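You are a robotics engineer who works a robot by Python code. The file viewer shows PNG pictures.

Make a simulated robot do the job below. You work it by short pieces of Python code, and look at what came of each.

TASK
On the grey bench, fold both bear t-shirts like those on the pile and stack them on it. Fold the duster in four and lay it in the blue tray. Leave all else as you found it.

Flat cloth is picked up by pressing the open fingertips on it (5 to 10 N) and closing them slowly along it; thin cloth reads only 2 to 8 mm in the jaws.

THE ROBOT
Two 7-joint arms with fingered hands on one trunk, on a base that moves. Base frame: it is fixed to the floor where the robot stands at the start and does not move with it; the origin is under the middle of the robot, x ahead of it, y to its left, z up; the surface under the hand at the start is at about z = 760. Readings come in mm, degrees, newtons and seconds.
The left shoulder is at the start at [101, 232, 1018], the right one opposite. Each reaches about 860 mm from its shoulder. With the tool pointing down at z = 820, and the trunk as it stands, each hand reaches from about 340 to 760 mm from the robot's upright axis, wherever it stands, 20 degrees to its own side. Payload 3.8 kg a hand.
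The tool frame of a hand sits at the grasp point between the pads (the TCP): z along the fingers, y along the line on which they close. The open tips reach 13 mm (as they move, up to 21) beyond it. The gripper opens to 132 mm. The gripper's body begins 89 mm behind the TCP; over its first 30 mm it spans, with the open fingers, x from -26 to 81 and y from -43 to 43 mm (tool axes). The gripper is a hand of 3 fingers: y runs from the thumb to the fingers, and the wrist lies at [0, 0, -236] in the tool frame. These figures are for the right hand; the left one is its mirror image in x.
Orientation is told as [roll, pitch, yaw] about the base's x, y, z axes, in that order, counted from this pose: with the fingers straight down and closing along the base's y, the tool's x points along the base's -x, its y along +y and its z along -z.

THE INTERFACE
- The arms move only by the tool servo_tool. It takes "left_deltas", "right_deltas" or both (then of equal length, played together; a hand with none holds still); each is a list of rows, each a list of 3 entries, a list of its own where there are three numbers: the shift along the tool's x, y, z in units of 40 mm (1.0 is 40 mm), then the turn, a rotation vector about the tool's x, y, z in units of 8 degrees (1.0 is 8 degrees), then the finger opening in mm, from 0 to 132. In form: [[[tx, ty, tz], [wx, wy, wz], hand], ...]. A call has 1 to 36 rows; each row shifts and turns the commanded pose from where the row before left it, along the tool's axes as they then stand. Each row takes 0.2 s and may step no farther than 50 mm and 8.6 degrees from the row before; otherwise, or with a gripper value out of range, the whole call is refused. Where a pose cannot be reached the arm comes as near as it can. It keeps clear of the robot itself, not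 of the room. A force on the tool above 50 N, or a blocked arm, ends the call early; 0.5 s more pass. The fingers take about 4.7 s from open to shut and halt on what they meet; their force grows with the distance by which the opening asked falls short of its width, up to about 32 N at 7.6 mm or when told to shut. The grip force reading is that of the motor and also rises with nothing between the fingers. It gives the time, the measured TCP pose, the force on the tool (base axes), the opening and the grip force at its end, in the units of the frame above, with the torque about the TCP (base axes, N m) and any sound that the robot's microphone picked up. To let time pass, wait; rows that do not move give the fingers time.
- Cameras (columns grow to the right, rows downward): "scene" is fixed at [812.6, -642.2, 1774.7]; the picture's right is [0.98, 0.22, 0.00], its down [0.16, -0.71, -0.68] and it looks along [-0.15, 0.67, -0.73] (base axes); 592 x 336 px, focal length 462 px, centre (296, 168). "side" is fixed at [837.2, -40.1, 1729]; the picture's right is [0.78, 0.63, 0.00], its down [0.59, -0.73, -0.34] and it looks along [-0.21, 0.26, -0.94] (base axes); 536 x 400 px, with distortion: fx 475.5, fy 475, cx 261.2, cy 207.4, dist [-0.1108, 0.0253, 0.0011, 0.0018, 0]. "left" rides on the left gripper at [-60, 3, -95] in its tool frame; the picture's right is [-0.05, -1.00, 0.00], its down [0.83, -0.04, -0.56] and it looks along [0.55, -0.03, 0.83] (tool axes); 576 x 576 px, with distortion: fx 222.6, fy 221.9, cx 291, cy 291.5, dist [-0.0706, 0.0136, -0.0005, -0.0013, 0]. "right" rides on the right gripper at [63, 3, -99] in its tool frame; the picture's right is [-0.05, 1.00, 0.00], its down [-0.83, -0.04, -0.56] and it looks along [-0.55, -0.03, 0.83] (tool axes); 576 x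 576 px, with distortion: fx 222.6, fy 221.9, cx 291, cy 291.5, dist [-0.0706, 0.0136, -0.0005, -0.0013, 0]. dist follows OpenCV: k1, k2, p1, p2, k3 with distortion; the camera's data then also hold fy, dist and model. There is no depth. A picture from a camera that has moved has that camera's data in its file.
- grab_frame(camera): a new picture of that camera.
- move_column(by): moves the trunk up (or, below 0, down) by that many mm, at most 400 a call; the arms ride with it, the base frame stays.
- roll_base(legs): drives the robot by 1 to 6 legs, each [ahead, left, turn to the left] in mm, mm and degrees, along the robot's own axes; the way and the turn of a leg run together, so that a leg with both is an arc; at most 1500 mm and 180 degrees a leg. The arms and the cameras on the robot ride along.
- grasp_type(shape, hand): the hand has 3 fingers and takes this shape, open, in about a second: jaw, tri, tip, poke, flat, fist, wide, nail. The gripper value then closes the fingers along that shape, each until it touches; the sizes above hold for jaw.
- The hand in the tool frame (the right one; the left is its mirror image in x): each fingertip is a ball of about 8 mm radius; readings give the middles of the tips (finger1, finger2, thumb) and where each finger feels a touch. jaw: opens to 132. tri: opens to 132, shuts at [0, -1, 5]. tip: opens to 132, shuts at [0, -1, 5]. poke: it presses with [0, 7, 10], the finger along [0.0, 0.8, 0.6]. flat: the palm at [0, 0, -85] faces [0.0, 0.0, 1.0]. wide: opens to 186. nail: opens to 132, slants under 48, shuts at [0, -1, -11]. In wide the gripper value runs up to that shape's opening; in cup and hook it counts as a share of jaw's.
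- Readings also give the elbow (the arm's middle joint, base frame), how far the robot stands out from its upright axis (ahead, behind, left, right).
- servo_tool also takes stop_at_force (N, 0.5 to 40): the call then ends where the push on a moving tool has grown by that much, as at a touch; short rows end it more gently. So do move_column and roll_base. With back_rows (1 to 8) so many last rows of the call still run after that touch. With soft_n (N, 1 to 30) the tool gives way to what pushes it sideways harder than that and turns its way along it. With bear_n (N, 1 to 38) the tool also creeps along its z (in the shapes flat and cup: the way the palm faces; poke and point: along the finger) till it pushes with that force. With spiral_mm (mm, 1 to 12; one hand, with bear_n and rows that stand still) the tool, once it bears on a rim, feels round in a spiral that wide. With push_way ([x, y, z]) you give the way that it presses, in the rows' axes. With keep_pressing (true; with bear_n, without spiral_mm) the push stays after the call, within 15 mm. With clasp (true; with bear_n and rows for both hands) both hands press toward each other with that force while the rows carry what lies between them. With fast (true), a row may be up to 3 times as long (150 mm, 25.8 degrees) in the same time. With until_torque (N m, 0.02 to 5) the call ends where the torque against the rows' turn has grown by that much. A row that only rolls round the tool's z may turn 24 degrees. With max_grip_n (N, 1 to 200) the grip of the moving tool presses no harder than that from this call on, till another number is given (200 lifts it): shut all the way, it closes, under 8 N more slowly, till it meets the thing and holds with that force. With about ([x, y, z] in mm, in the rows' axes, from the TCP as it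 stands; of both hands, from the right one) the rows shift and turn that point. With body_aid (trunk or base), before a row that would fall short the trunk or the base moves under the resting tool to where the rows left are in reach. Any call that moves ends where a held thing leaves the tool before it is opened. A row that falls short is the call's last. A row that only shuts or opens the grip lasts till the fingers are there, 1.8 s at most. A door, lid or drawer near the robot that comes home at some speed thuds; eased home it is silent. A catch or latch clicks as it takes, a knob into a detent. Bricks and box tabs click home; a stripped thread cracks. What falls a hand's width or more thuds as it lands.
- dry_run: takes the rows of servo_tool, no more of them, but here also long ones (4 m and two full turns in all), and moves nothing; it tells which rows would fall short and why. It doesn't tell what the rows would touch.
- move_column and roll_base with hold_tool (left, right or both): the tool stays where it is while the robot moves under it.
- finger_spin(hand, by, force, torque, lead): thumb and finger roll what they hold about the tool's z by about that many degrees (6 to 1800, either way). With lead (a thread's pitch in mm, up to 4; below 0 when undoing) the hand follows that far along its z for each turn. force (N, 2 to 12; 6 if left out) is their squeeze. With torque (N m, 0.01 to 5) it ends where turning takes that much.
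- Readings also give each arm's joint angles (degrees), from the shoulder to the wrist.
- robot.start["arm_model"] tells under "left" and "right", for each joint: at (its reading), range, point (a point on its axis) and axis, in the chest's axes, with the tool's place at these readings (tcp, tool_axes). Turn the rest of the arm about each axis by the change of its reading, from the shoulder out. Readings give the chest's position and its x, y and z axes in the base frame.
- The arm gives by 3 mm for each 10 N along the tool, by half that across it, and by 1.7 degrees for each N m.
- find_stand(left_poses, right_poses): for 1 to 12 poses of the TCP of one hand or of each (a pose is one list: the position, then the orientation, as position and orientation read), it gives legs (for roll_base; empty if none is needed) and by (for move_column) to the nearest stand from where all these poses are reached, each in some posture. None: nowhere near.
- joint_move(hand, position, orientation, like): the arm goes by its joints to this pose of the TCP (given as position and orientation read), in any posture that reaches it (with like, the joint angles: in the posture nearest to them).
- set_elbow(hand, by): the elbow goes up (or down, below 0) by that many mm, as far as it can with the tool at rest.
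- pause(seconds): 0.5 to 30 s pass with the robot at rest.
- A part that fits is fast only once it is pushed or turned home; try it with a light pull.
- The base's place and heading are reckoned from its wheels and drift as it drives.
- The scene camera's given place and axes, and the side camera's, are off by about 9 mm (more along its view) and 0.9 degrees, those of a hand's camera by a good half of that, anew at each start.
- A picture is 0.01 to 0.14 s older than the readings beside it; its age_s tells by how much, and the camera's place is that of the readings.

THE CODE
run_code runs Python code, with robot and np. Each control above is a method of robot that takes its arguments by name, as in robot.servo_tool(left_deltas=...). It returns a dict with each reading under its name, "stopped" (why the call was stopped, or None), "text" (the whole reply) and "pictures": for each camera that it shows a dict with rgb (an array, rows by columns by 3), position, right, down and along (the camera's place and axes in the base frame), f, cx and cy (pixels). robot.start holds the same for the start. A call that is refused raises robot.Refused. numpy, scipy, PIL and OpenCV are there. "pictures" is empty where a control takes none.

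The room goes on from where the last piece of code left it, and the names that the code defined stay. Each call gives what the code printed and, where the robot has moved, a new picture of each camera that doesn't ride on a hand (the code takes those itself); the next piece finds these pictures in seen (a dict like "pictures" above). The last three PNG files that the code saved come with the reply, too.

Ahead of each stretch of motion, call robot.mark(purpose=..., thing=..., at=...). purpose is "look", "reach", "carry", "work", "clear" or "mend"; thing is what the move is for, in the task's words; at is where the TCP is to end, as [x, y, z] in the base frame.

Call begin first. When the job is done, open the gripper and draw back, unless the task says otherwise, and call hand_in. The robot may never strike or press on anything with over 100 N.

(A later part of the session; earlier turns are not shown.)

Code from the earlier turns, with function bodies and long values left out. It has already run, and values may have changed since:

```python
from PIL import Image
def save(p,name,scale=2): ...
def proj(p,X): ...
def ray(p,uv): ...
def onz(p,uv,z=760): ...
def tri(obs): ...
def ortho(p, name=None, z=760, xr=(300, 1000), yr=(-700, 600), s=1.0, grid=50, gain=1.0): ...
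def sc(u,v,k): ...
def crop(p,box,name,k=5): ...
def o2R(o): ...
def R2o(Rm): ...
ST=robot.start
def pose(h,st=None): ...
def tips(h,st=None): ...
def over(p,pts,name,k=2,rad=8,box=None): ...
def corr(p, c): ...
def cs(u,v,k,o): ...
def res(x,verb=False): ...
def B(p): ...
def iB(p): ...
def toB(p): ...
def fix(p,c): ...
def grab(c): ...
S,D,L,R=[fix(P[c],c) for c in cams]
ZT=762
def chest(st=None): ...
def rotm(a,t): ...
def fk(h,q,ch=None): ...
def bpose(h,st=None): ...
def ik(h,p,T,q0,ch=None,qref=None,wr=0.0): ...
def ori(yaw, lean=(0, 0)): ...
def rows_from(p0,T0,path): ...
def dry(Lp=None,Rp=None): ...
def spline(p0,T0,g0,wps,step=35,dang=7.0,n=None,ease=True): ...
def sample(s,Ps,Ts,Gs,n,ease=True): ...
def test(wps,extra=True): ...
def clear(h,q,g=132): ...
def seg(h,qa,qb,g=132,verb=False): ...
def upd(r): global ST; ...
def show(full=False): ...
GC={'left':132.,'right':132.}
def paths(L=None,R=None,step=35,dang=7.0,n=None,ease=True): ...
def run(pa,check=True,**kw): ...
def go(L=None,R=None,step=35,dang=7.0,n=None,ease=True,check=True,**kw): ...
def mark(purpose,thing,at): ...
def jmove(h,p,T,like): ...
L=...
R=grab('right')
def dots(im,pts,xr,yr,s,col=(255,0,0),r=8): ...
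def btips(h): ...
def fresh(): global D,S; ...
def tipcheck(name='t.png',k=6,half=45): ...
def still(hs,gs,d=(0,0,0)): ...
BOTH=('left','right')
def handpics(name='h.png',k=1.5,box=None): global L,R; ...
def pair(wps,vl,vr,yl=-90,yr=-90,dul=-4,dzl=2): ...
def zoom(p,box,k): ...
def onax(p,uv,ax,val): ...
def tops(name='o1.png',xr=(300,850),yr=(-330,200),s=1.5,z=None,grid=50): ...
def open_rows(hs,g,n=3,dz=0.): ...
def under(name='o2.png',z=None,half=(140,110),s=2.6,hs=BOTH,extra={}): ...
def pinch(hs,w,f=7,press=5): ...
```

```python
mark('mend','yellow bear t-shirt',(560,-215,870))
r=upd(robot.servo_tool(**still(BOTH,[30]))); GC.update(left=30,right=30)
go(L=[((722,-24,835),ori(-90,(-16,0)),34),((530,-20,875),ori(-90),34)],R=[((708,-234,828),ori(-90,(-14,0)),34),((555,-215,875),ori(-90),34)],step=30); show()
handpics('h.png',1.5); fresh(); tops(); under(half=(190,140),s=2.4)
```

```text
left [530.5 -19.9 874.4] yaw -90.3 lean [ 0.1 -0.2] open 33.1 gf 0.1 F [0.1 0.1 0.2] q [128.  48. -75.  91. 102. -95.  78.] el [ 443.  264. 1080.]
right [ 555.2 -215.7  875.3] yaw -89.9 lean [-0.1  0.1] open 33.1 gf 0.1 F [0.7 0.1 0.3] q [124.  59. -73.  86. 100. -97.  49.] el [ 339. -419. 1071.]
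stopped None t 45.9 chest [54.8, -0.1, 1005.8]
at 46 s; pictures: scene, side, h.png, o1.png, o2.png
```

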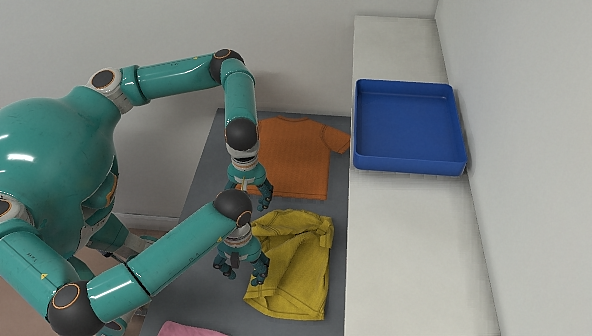

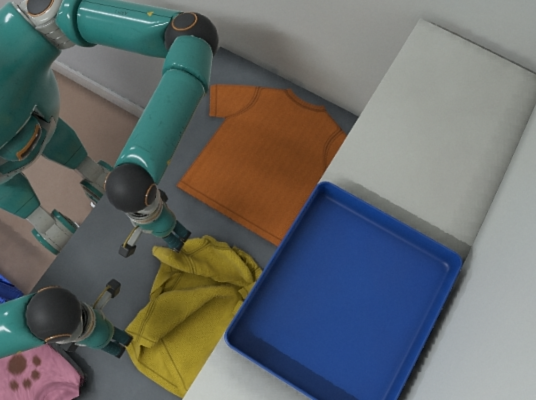

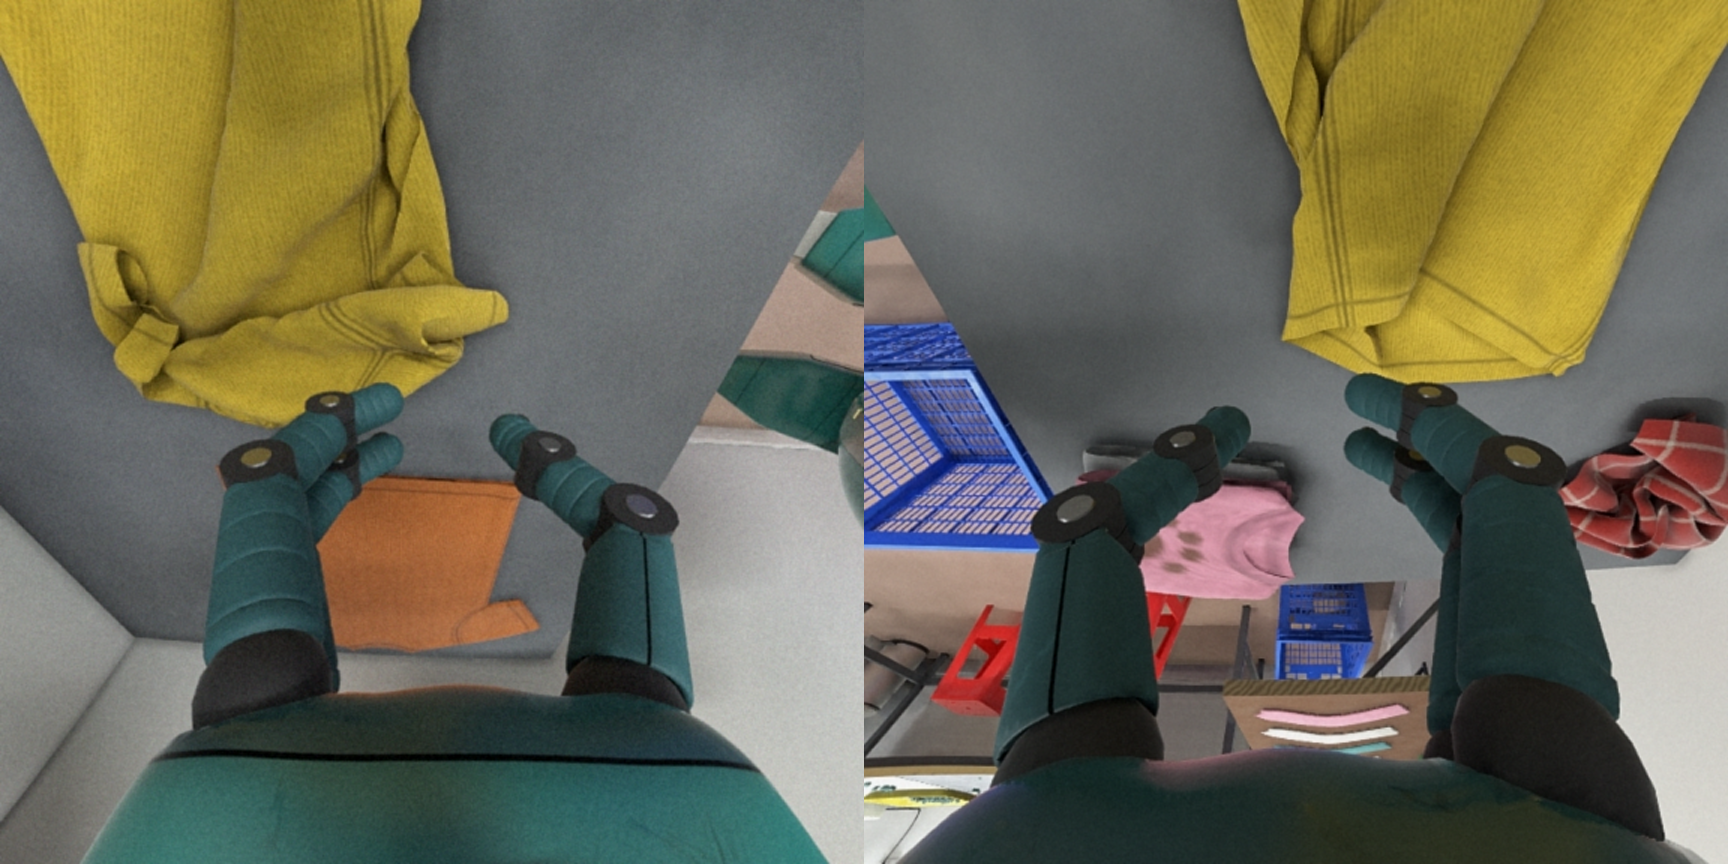

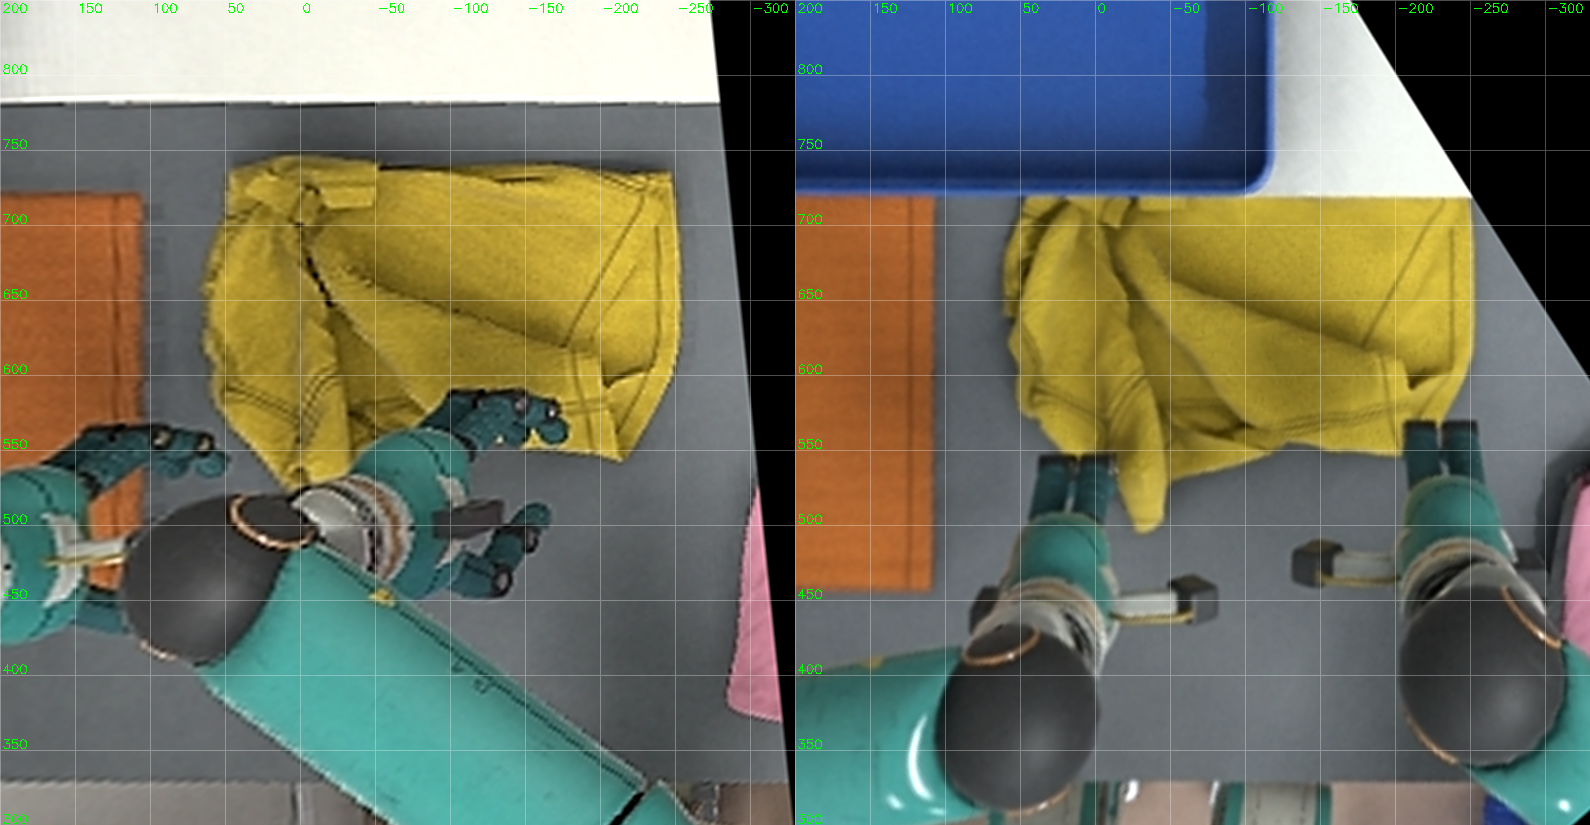

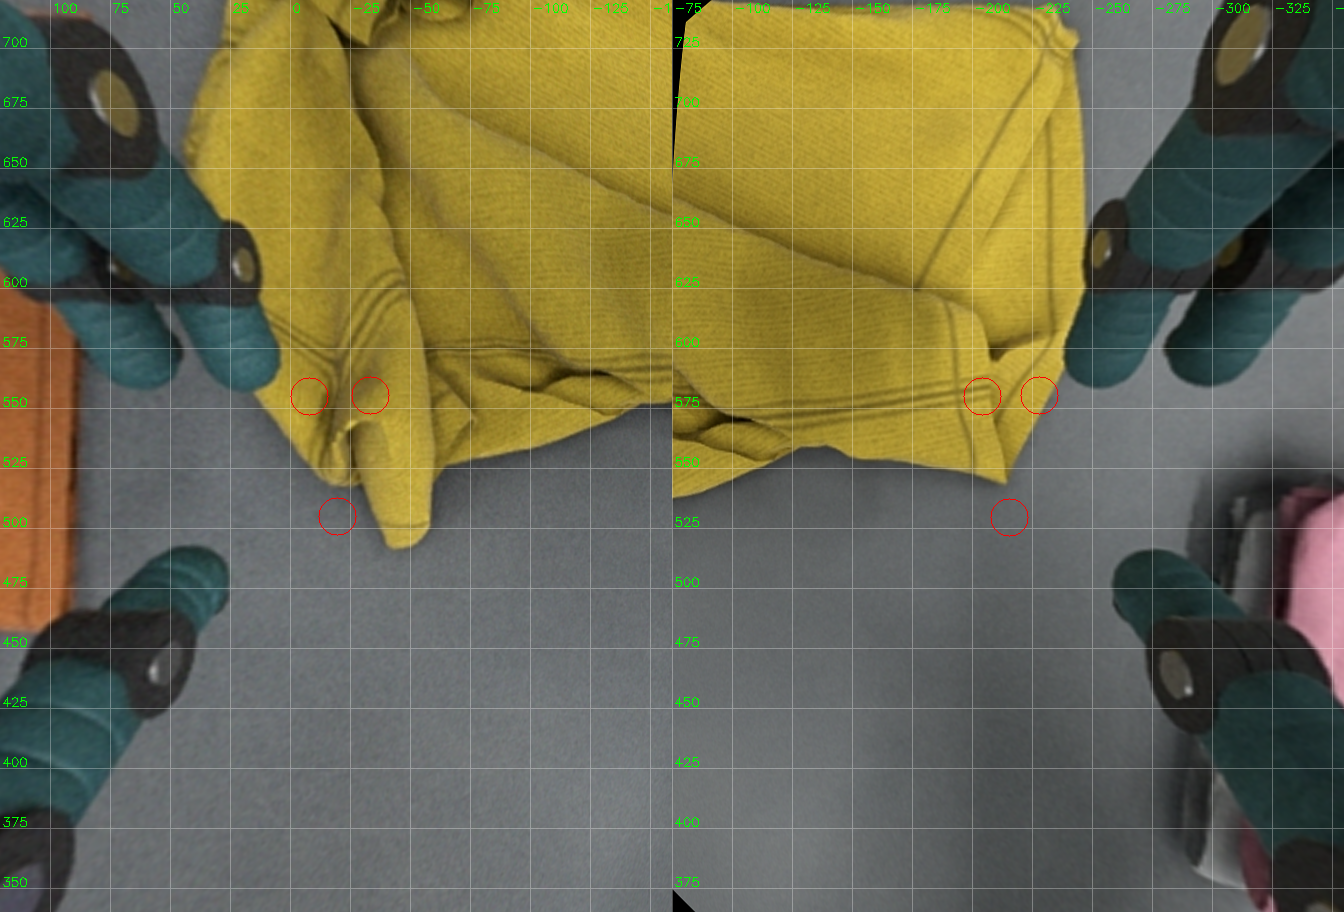

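```python
a=zoom(L,(190,150,360,290),7); Image.fromarray(np.clip(a*1.25,0,255).astype(np.uint8)).save('z1.png')
b=zoom(R,(260,120,430,265),6); Image.fromarray(np.clip(b*1.2,0,255).astype(np.uint8)).save('z2.png')
c=zoom(D,(140,220,240,310),9); Image.fromarray(np.clip(c*1.3,0,255).astype(np.uint8)).save('z3.png')
```

```text
at 46 s; pictures: z1.png, z2.png, z3.png
```

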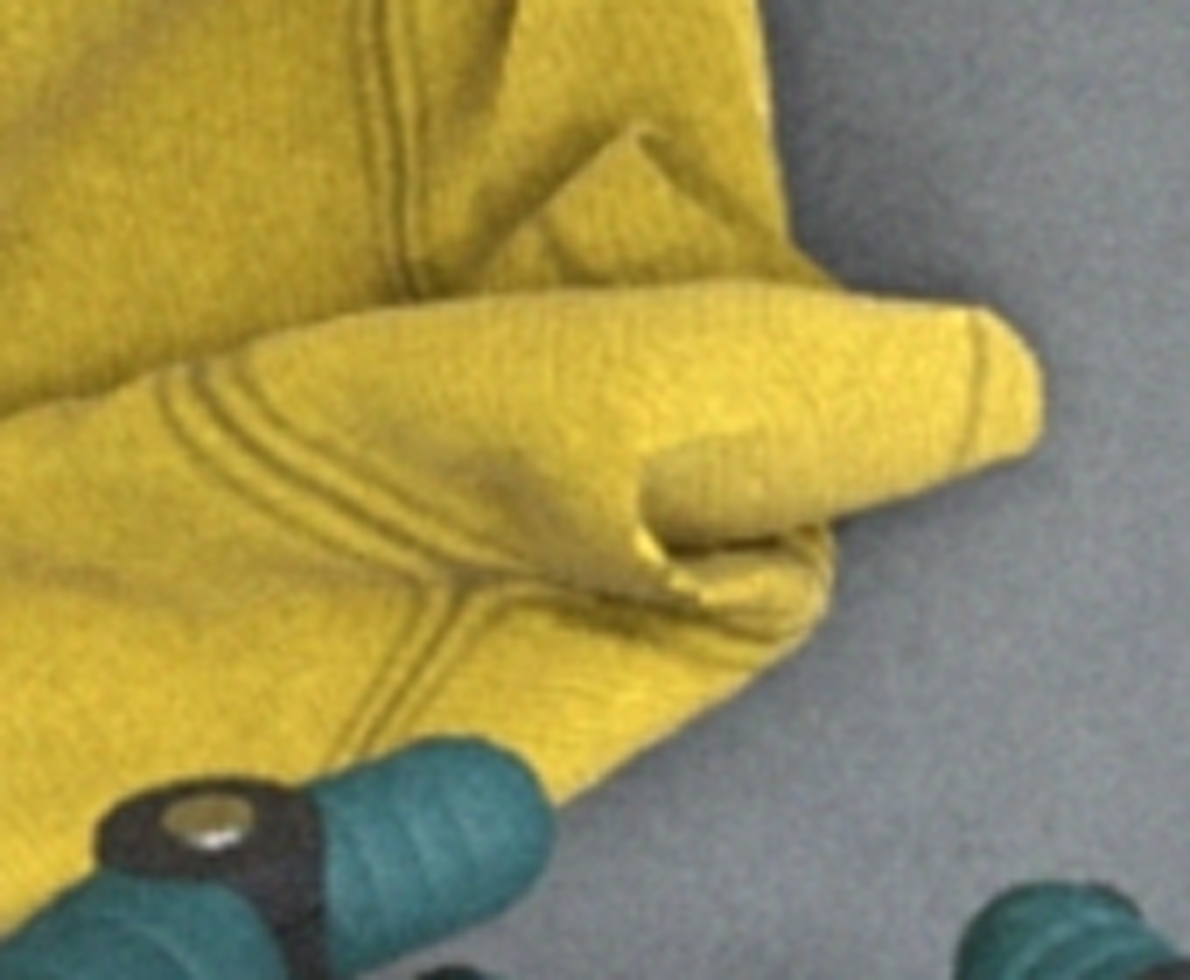

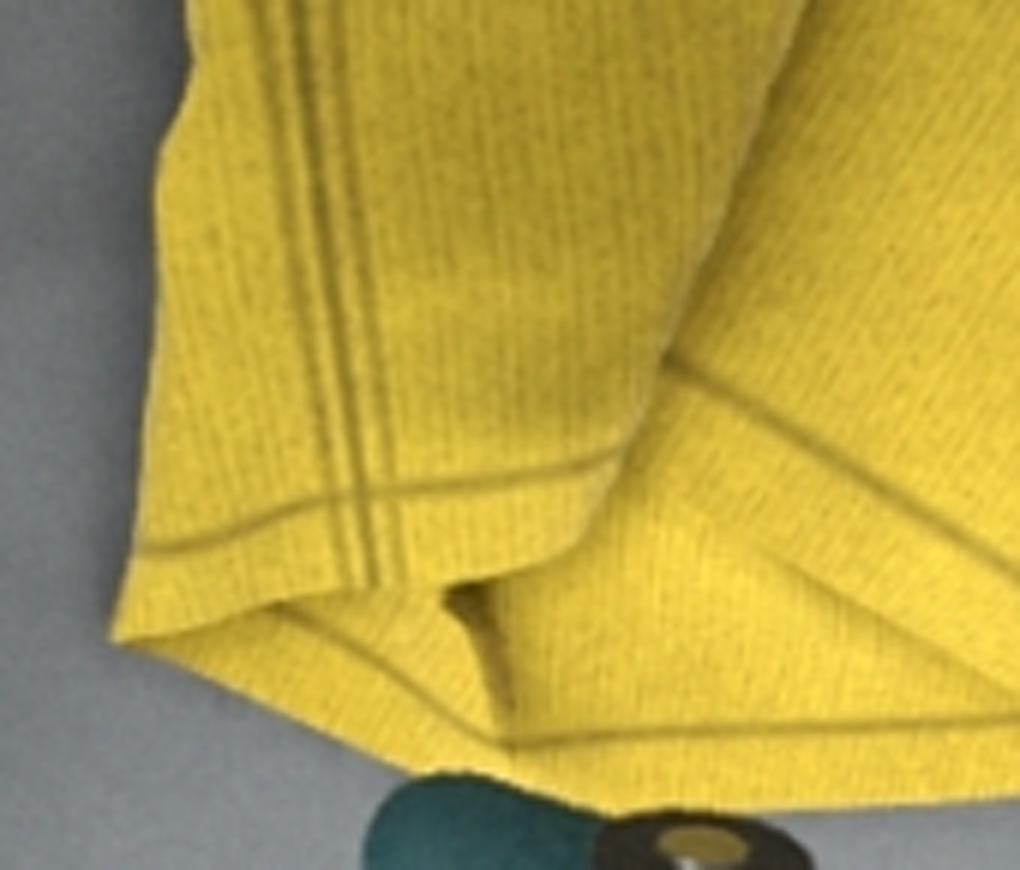

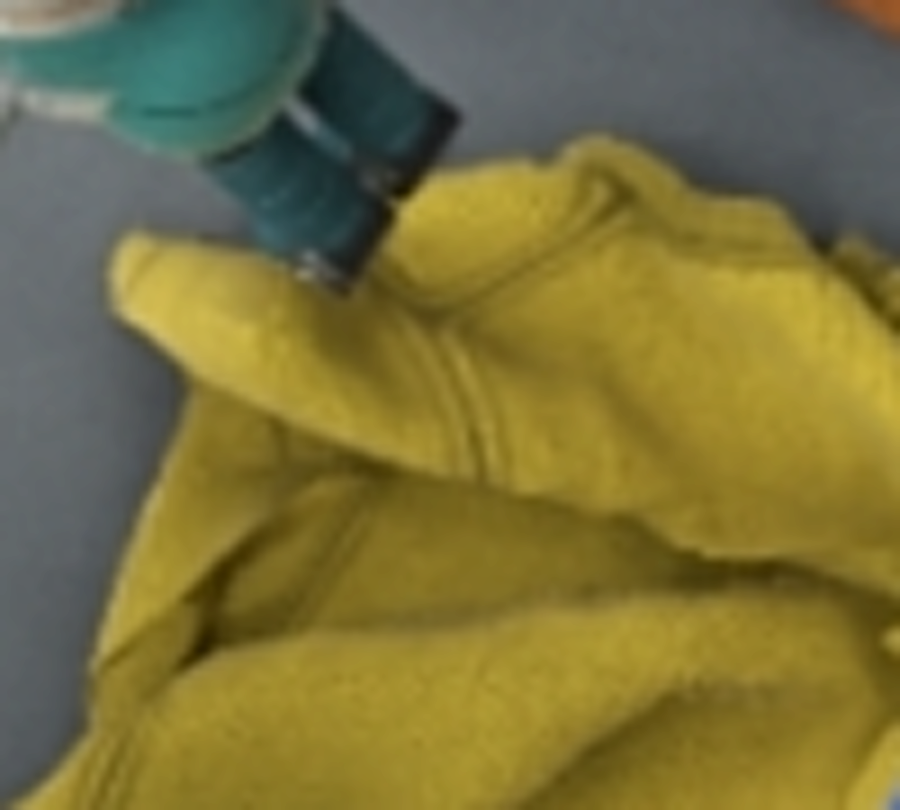

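```python
OFFL=np.array([3.,12.,0.])   # true = told + OFFL for the left hand (elbow out)
def Lt(p=None):
    q=dict(p or L); q['position']=q['position']+OFFL; return q
def z2p(u,v,box,k): return sc(u,v,k)+np.array(box[:2])
bl=(190,150);bd=(140,220);br=(260,120)
print('tip',tri([(Lt(),z2p(1040,385,bl,7)),(D,z2p(112,265,bd,9))]))
print('junction',tri([(Lt(),z2p(465,578,bl,7)),(D,z2p(432,325,bd,9))]))
print('low cuff corner',tri([(Lt(),z2p(637,128,bl,7)),(D,z2p(275,470,bd,9))]))
a=zoom(S,(235,195,345,325),8); Image.fromarray(np.clip(a*1.3,0,255).astype(np.uint8)).save('z1.png')
```

```text
tip (array([493.32049093, -34.82415465, 757.15941416]), [array([-0.5, -0.8]), array([-0.1, -0.4])])
junction (array([571.29378635,  -9.31487986, 773.5005821 ]), [array([-0.2, -0.4]), array([ 0. , -0.2])])
low cuff corner (array([549.7889677 , -58.10809102, 737.01960924]), [array([-0.2,  4.7]), array([-1.1,  1.6])])
at 46 s; pictures: z1.png
```

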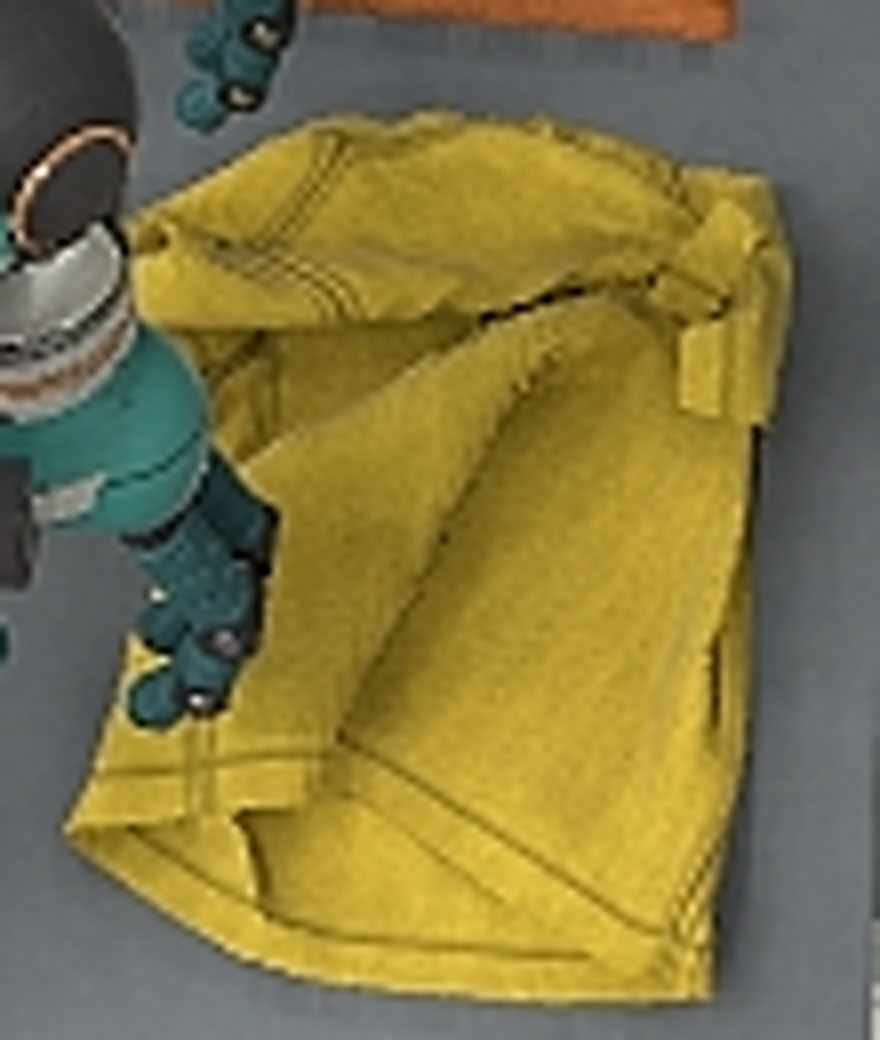

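```python
mark('mend','yellow bear t-shirt',(581,-191,778))
go(L=[((510,-42,825),ori(-160),36),((507,-45,802),ori(-171),36)],R=[((578,-194,825),ori(-85),28),((581,-191,802),ori(-84),28)],step=30,dang=7.5); show()
handpics('h.png',1.4); under(half=(90,90),s=4)
```

```text
left [506.3 -44.8 801.8] yaw -171.0 lean [-0.   0.2] open 34.6 gf 0.0 F [ 0.1 -0.   0. ] q [119.  44. -74.  95.  93. -90.   4.] el [ 450.  250. 1033.]
right [ 580.8 -190.6  802.6] yaw -83.9 lean [0.3 0. ] open 28.1 gf 0.0 F [ 0.3 -0.3  0.3] q [118.  52. -75.  80.  94. -90.  42.] el [ 361. -391. 1036.]
stopped None t 49.2 chest [53.3, 0.1, 1010.8]
at 49 s; pictures: scene, side, h.png, o2.png
```

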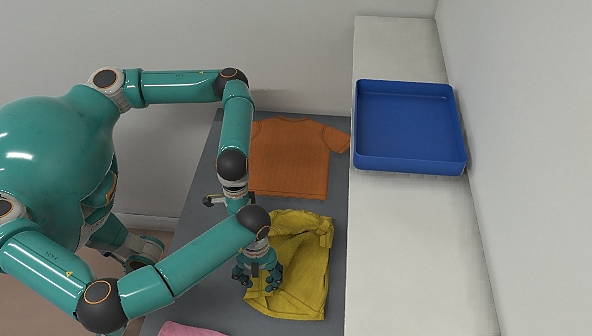

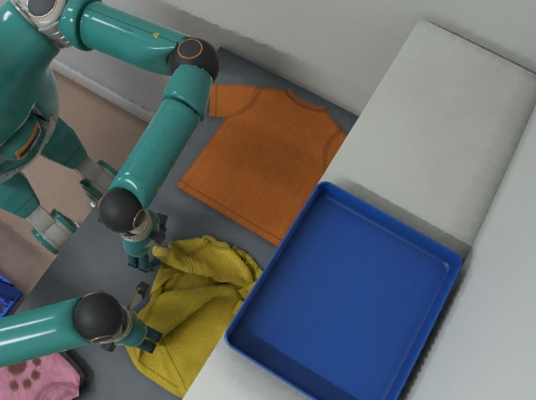

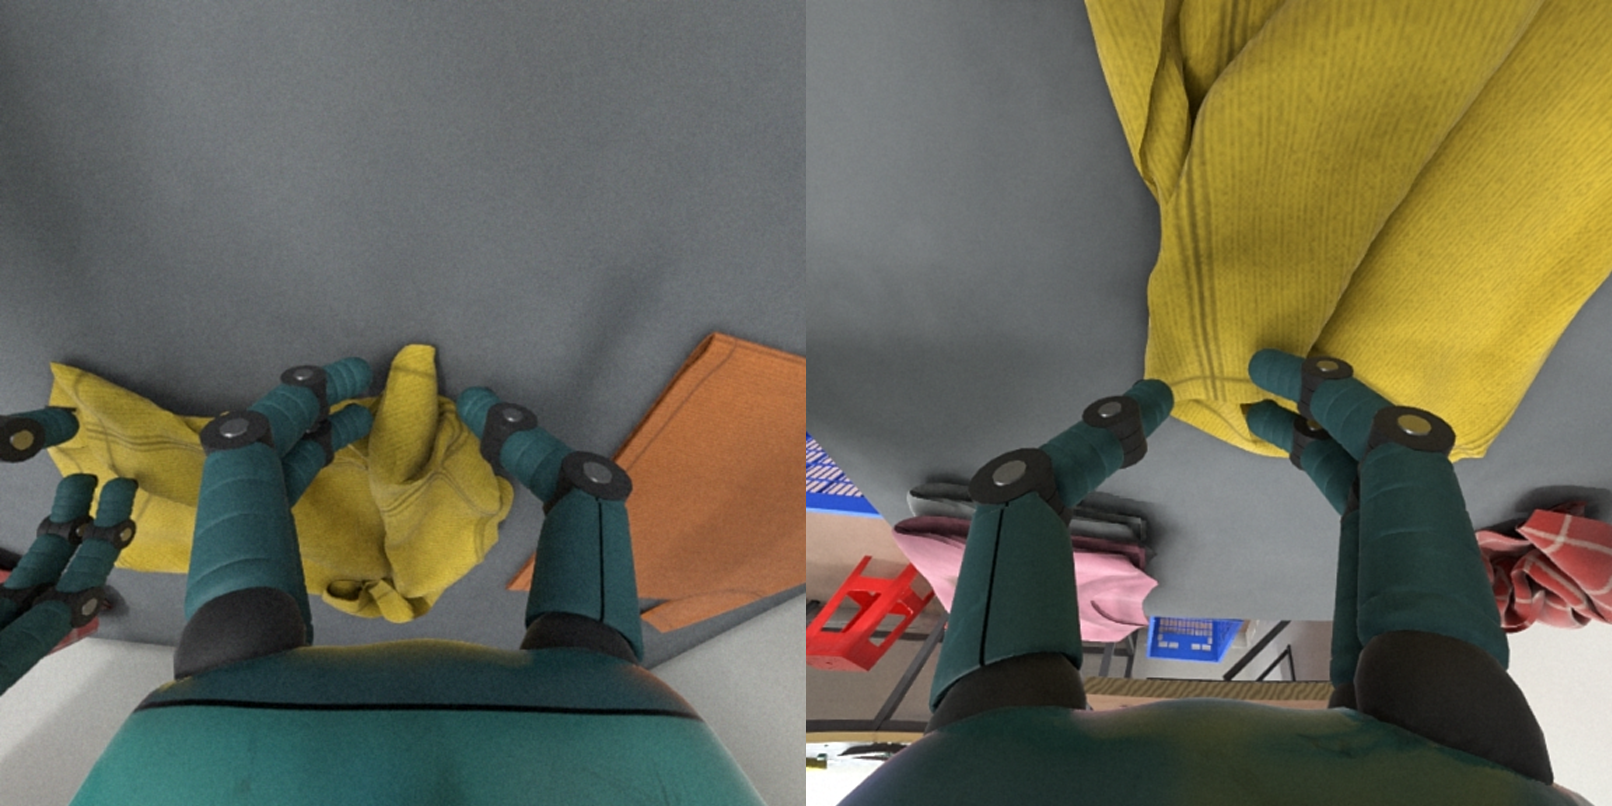

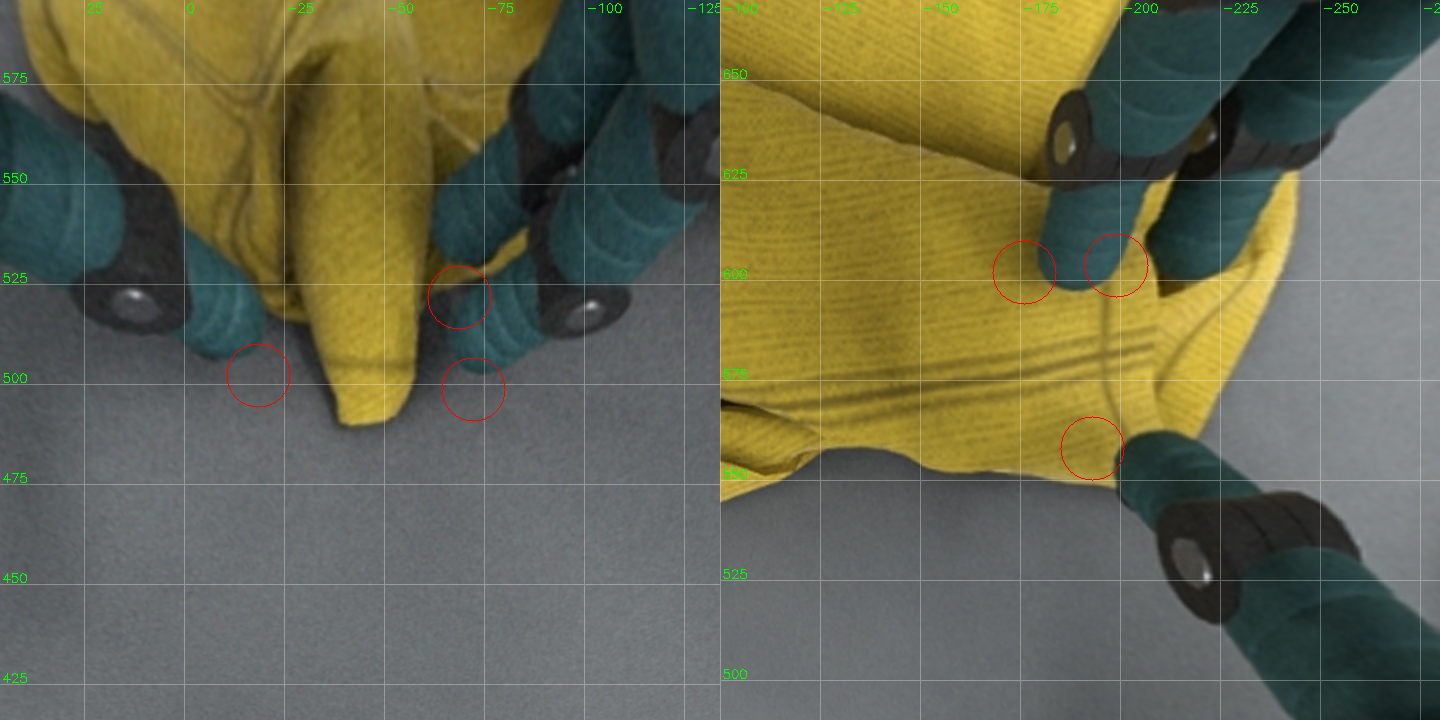

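```python
go(L=[((507,-45,783),ori(-171),36)],R=[((580,-191,783),ori(-84),28)],step=15)
def pinch2(ws,f=7,press=5,d=None):
    n=max(len(np.arange(w-4,11,-4)) for w in ws.values()); kw={}
    for h,w in ws.items():
        gs=list(np.arange(w-4,11,-4)); gs=[w]*(press+n-len(gs))+gs+[0,0]
        kw.update(still([h],gs))
    r=upd(robot.servo_tool(**kw,bear_n=f))
    for h in ws: GC[h]=0
    return r
pinch2({'left':36,'right':28},f=5); show(); handpics('h.png',1.4)
```

```text
left [507.1 -44.3 777.9] yaw -170.9 lean [-0.  -0.5] open 0.0 gf 31.4 F [-0.   1.5  3.7] q [117.  43. -75.  95.  91. -89.   4.] el [ 451.  247. 1019.]
right [ 580.  -190.6  774.3] yaw -84.0 lean [-0.5 -0.2] open 7.4 gf 32.1 F [ 2.1 -0.9  5.4] q [115.  51. -76.  81.  92. -88.  42.] el [ 359. -394. 1020.]
stopped None t 57.0 chest [53.0, 0.2, 1010.7]
at 57 s; pictures: scene, side, h.png
```

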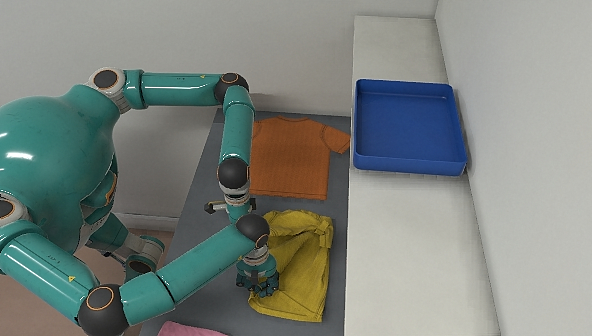

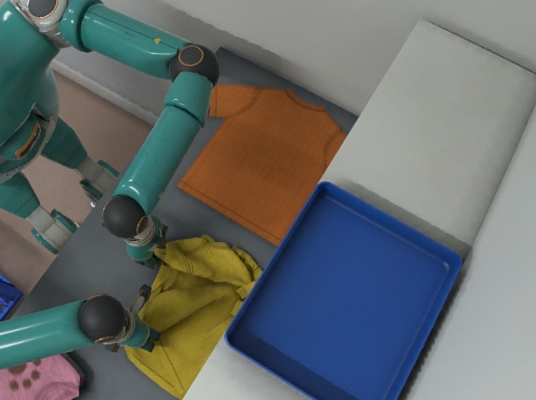

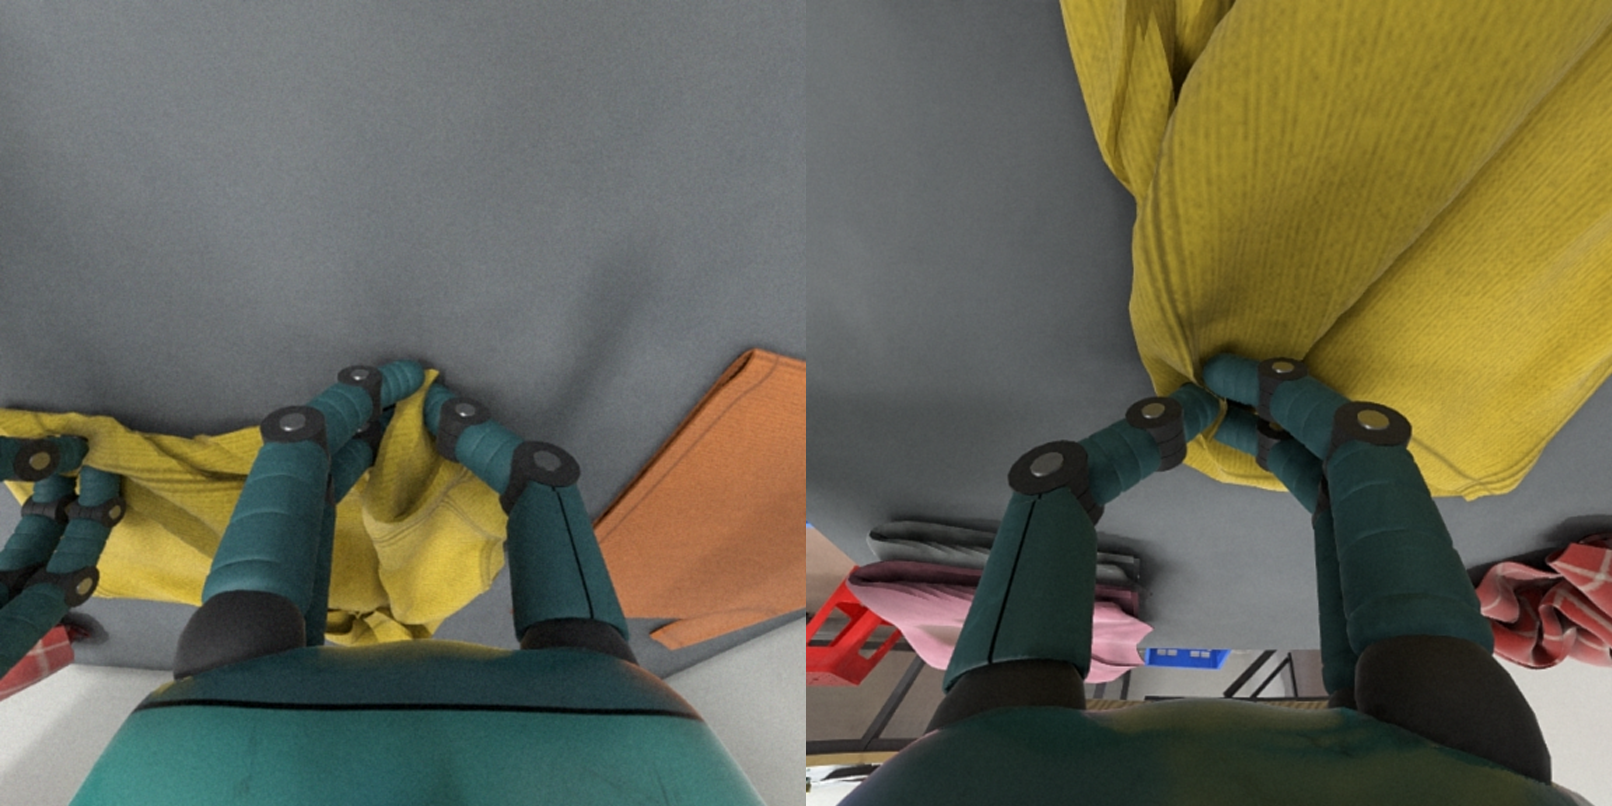

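```python
print('\n'.join(l for l in ST['text'].split('\n') if 'finger' in l or 'touch' in l or 'hold' in l))
a=zoom(L,(230,230,370,380),6); b=zoom(D,(115,215,215,305),10)
Image.fromarray(np.clip(np.hstack([a,b])*1.25,0,255).astype(np.uint8)).save('z1.png')
fresh(); b=zoom(D,(115,215,215,305),10);Image.fromarray(np.clip(np.hstack([a,b])*1.25,0,255).astype(np.uint8)).save('z1.png')
```

```text
left_fingertips: [[-11.6, 4.2, 5.6], [12.1, 4.8, 6.1], [0.3, -7.7, 4.8]]
left_touch: [-, -, [-4.0, -10.5, 16.1]]
right_fingertips: [[11.7, 6.0, 1.5], [-13.0, 5.8, 2.6], [-0.2, -4.8, 0.1]]
at 58 s; pictures: z1.png
```

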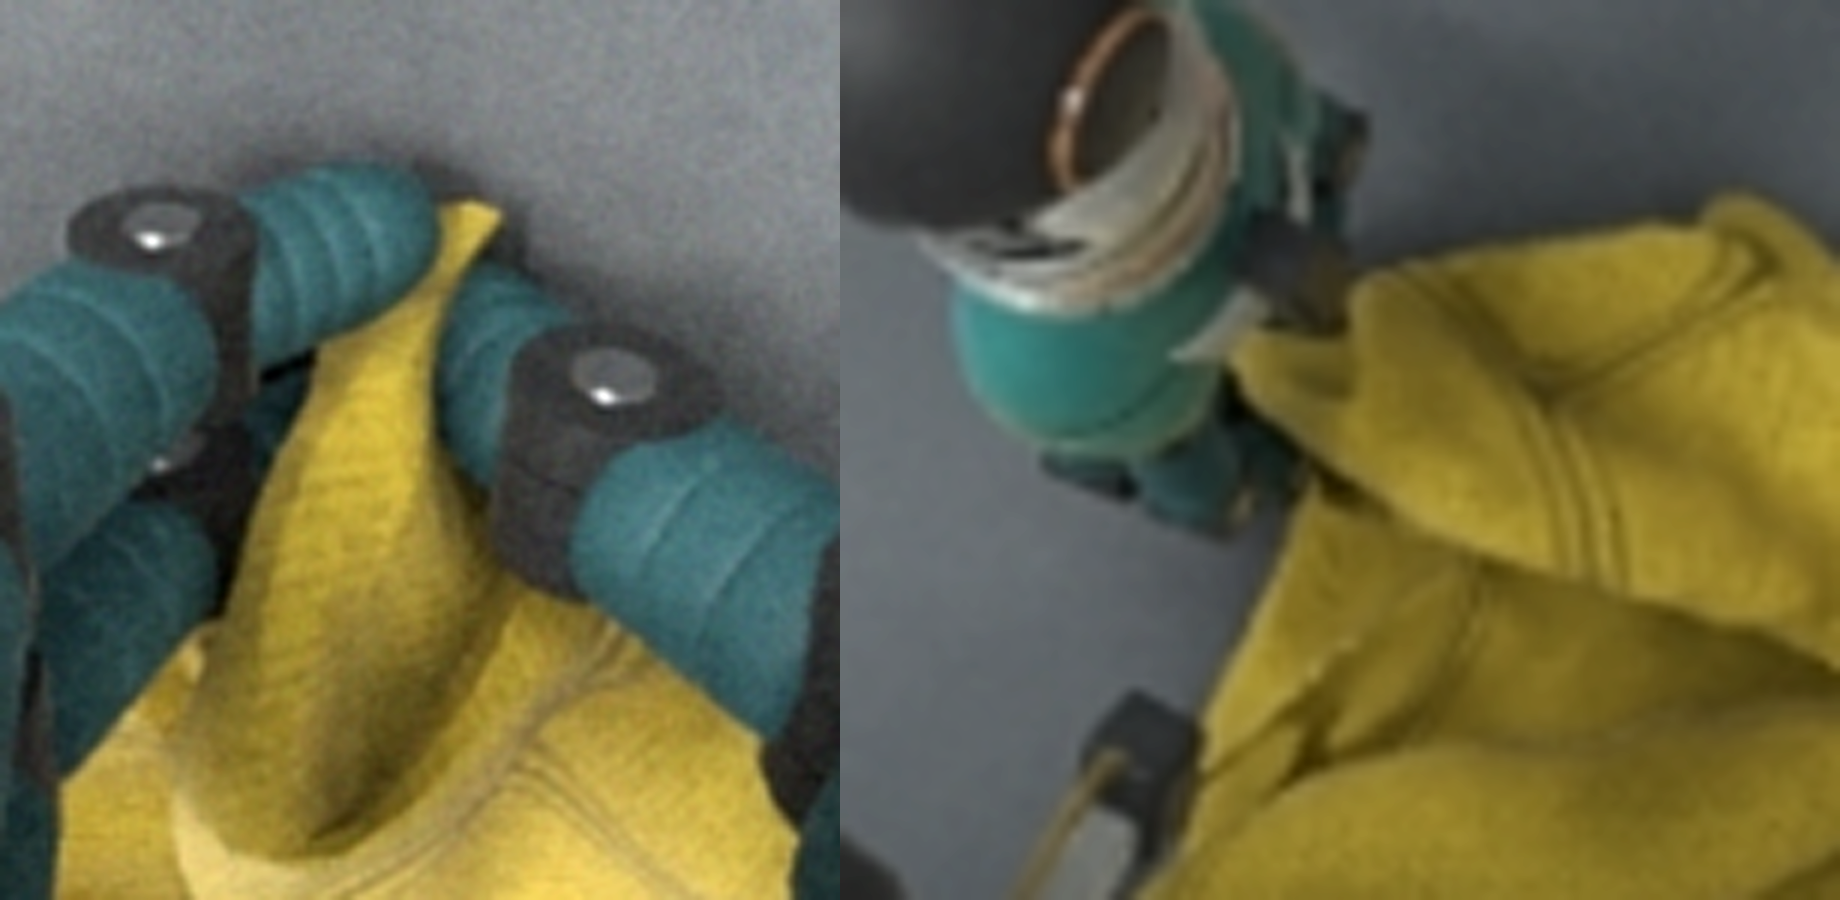

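```python
mark('mend','yellow bear t-shirt',(680,-240,1120))
go(L=[((515,-42,850),ori(-171,(-3,0)),0)],R=[((582,-196,812),ori(-85,(-2,0)),0)],step=20); show(); handpics('h.png',1.3)
```

```text
left [515.8 -42.3 848.5] yaw -171.1 lean [-2.9  0.3] open 0.0 gf 32.0 F [ 0.   0.  -0.2] q [123.  45. -71.  95.  94. -95.   4.] el [ 448.  251. 1055.]
right [ 582.4 -196.2  810.1] yaw -84.9 lean [-1.8  0.2] open 7.2 gf 31.9 F [ 0.2 -0.1  0. ] q [117.  53. -74.  82.  92. -90.  44.] el [ 356. -399. 1037.]
stopped None t 59.7 chest [53.3, 0.1, 1010.7]
at 60 s; pictures: scene, side, h.png
```

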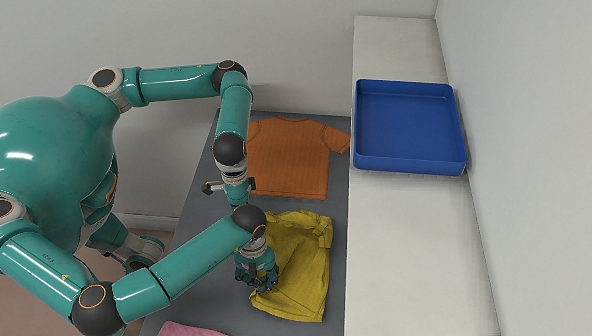

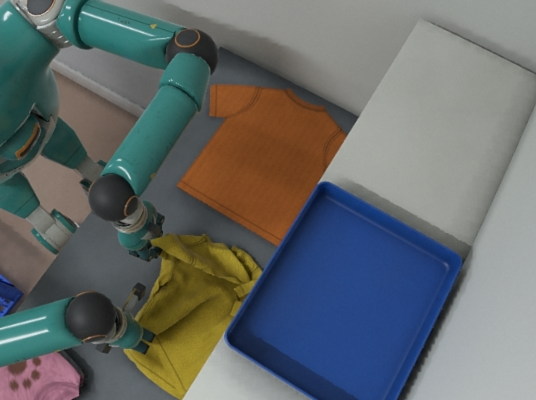

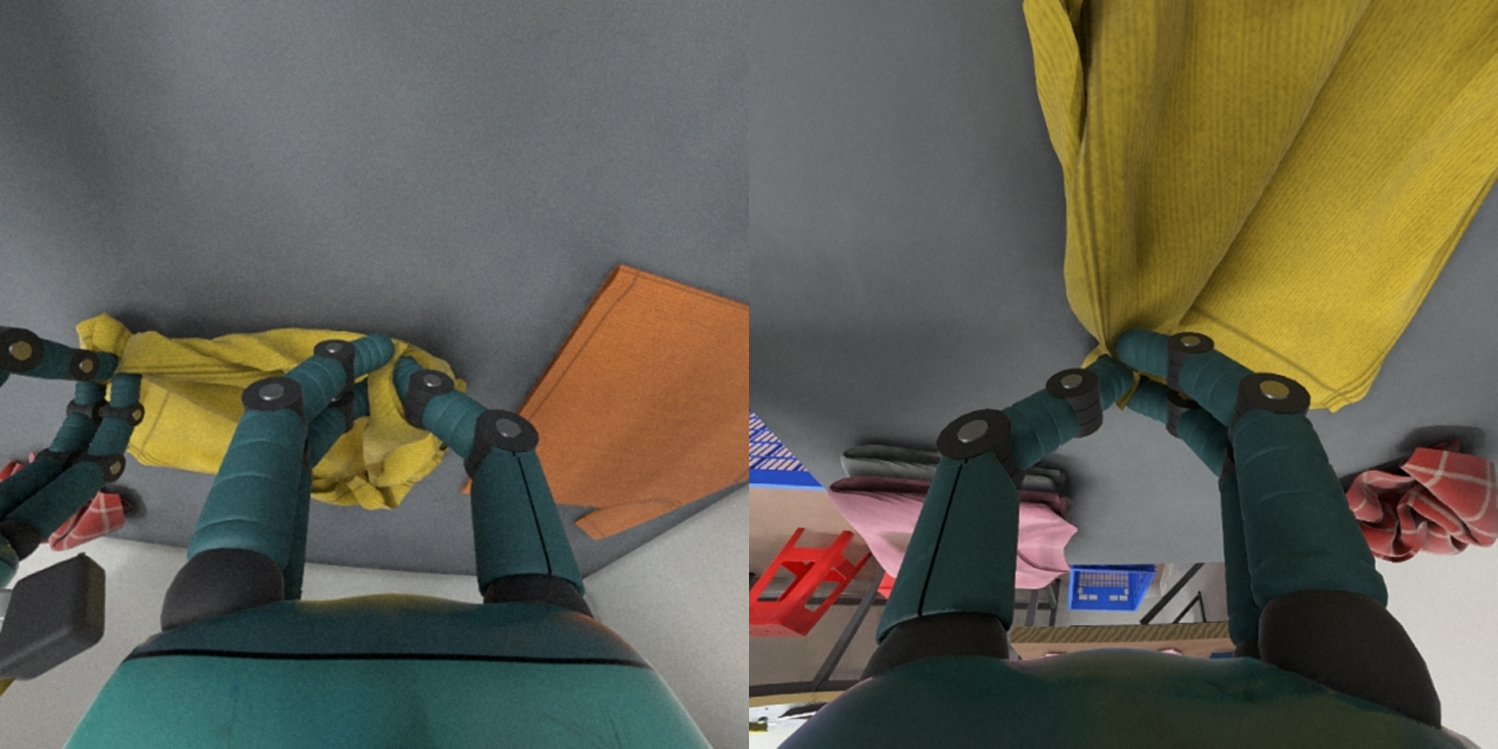

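```python
go(L=[((570,-20,960),ori(-145,(-15,0)),0),((635,-4,1090),ori(-112,(-30,0)),0),((675,0,1195),ori(-90,(-40,0)),0)],
   R=[((600,-218,890),ori(-88,(-12,0)),0),((645,-234,1010),ori(-90,(-26,0)),0),((680,-238,1116),ori(-90,(-35,0)),0)],step=26); show(); handpics('h.png',1.3); fresh(); save(S,'s.png',2.3)
```

```text
left [ 673.1   -3.2 1193.7] yaw -90.0 lean [-40.    0.6] open 0.0 gf 32.0 F [-0.5 -9.5 -3.2] q [ 154.   42.  -69.   57.   75. -100.   51.] el [ 392.  210. 1207.]
right [ 680.  -234.6 1117. ] yaw -90.1 lean [-34.5  -0.4] open 6.2 gf 31.4 F [1.2 9.1 2.5] q [142.  55. -65.  64.  82. -92.  34.] el [ 332. -377. 1156.]
stopped None t 64.0 chest [54.2, 0.0, 1006.9]
at 65 s; pictures: scene, side, h.png, s.png
```

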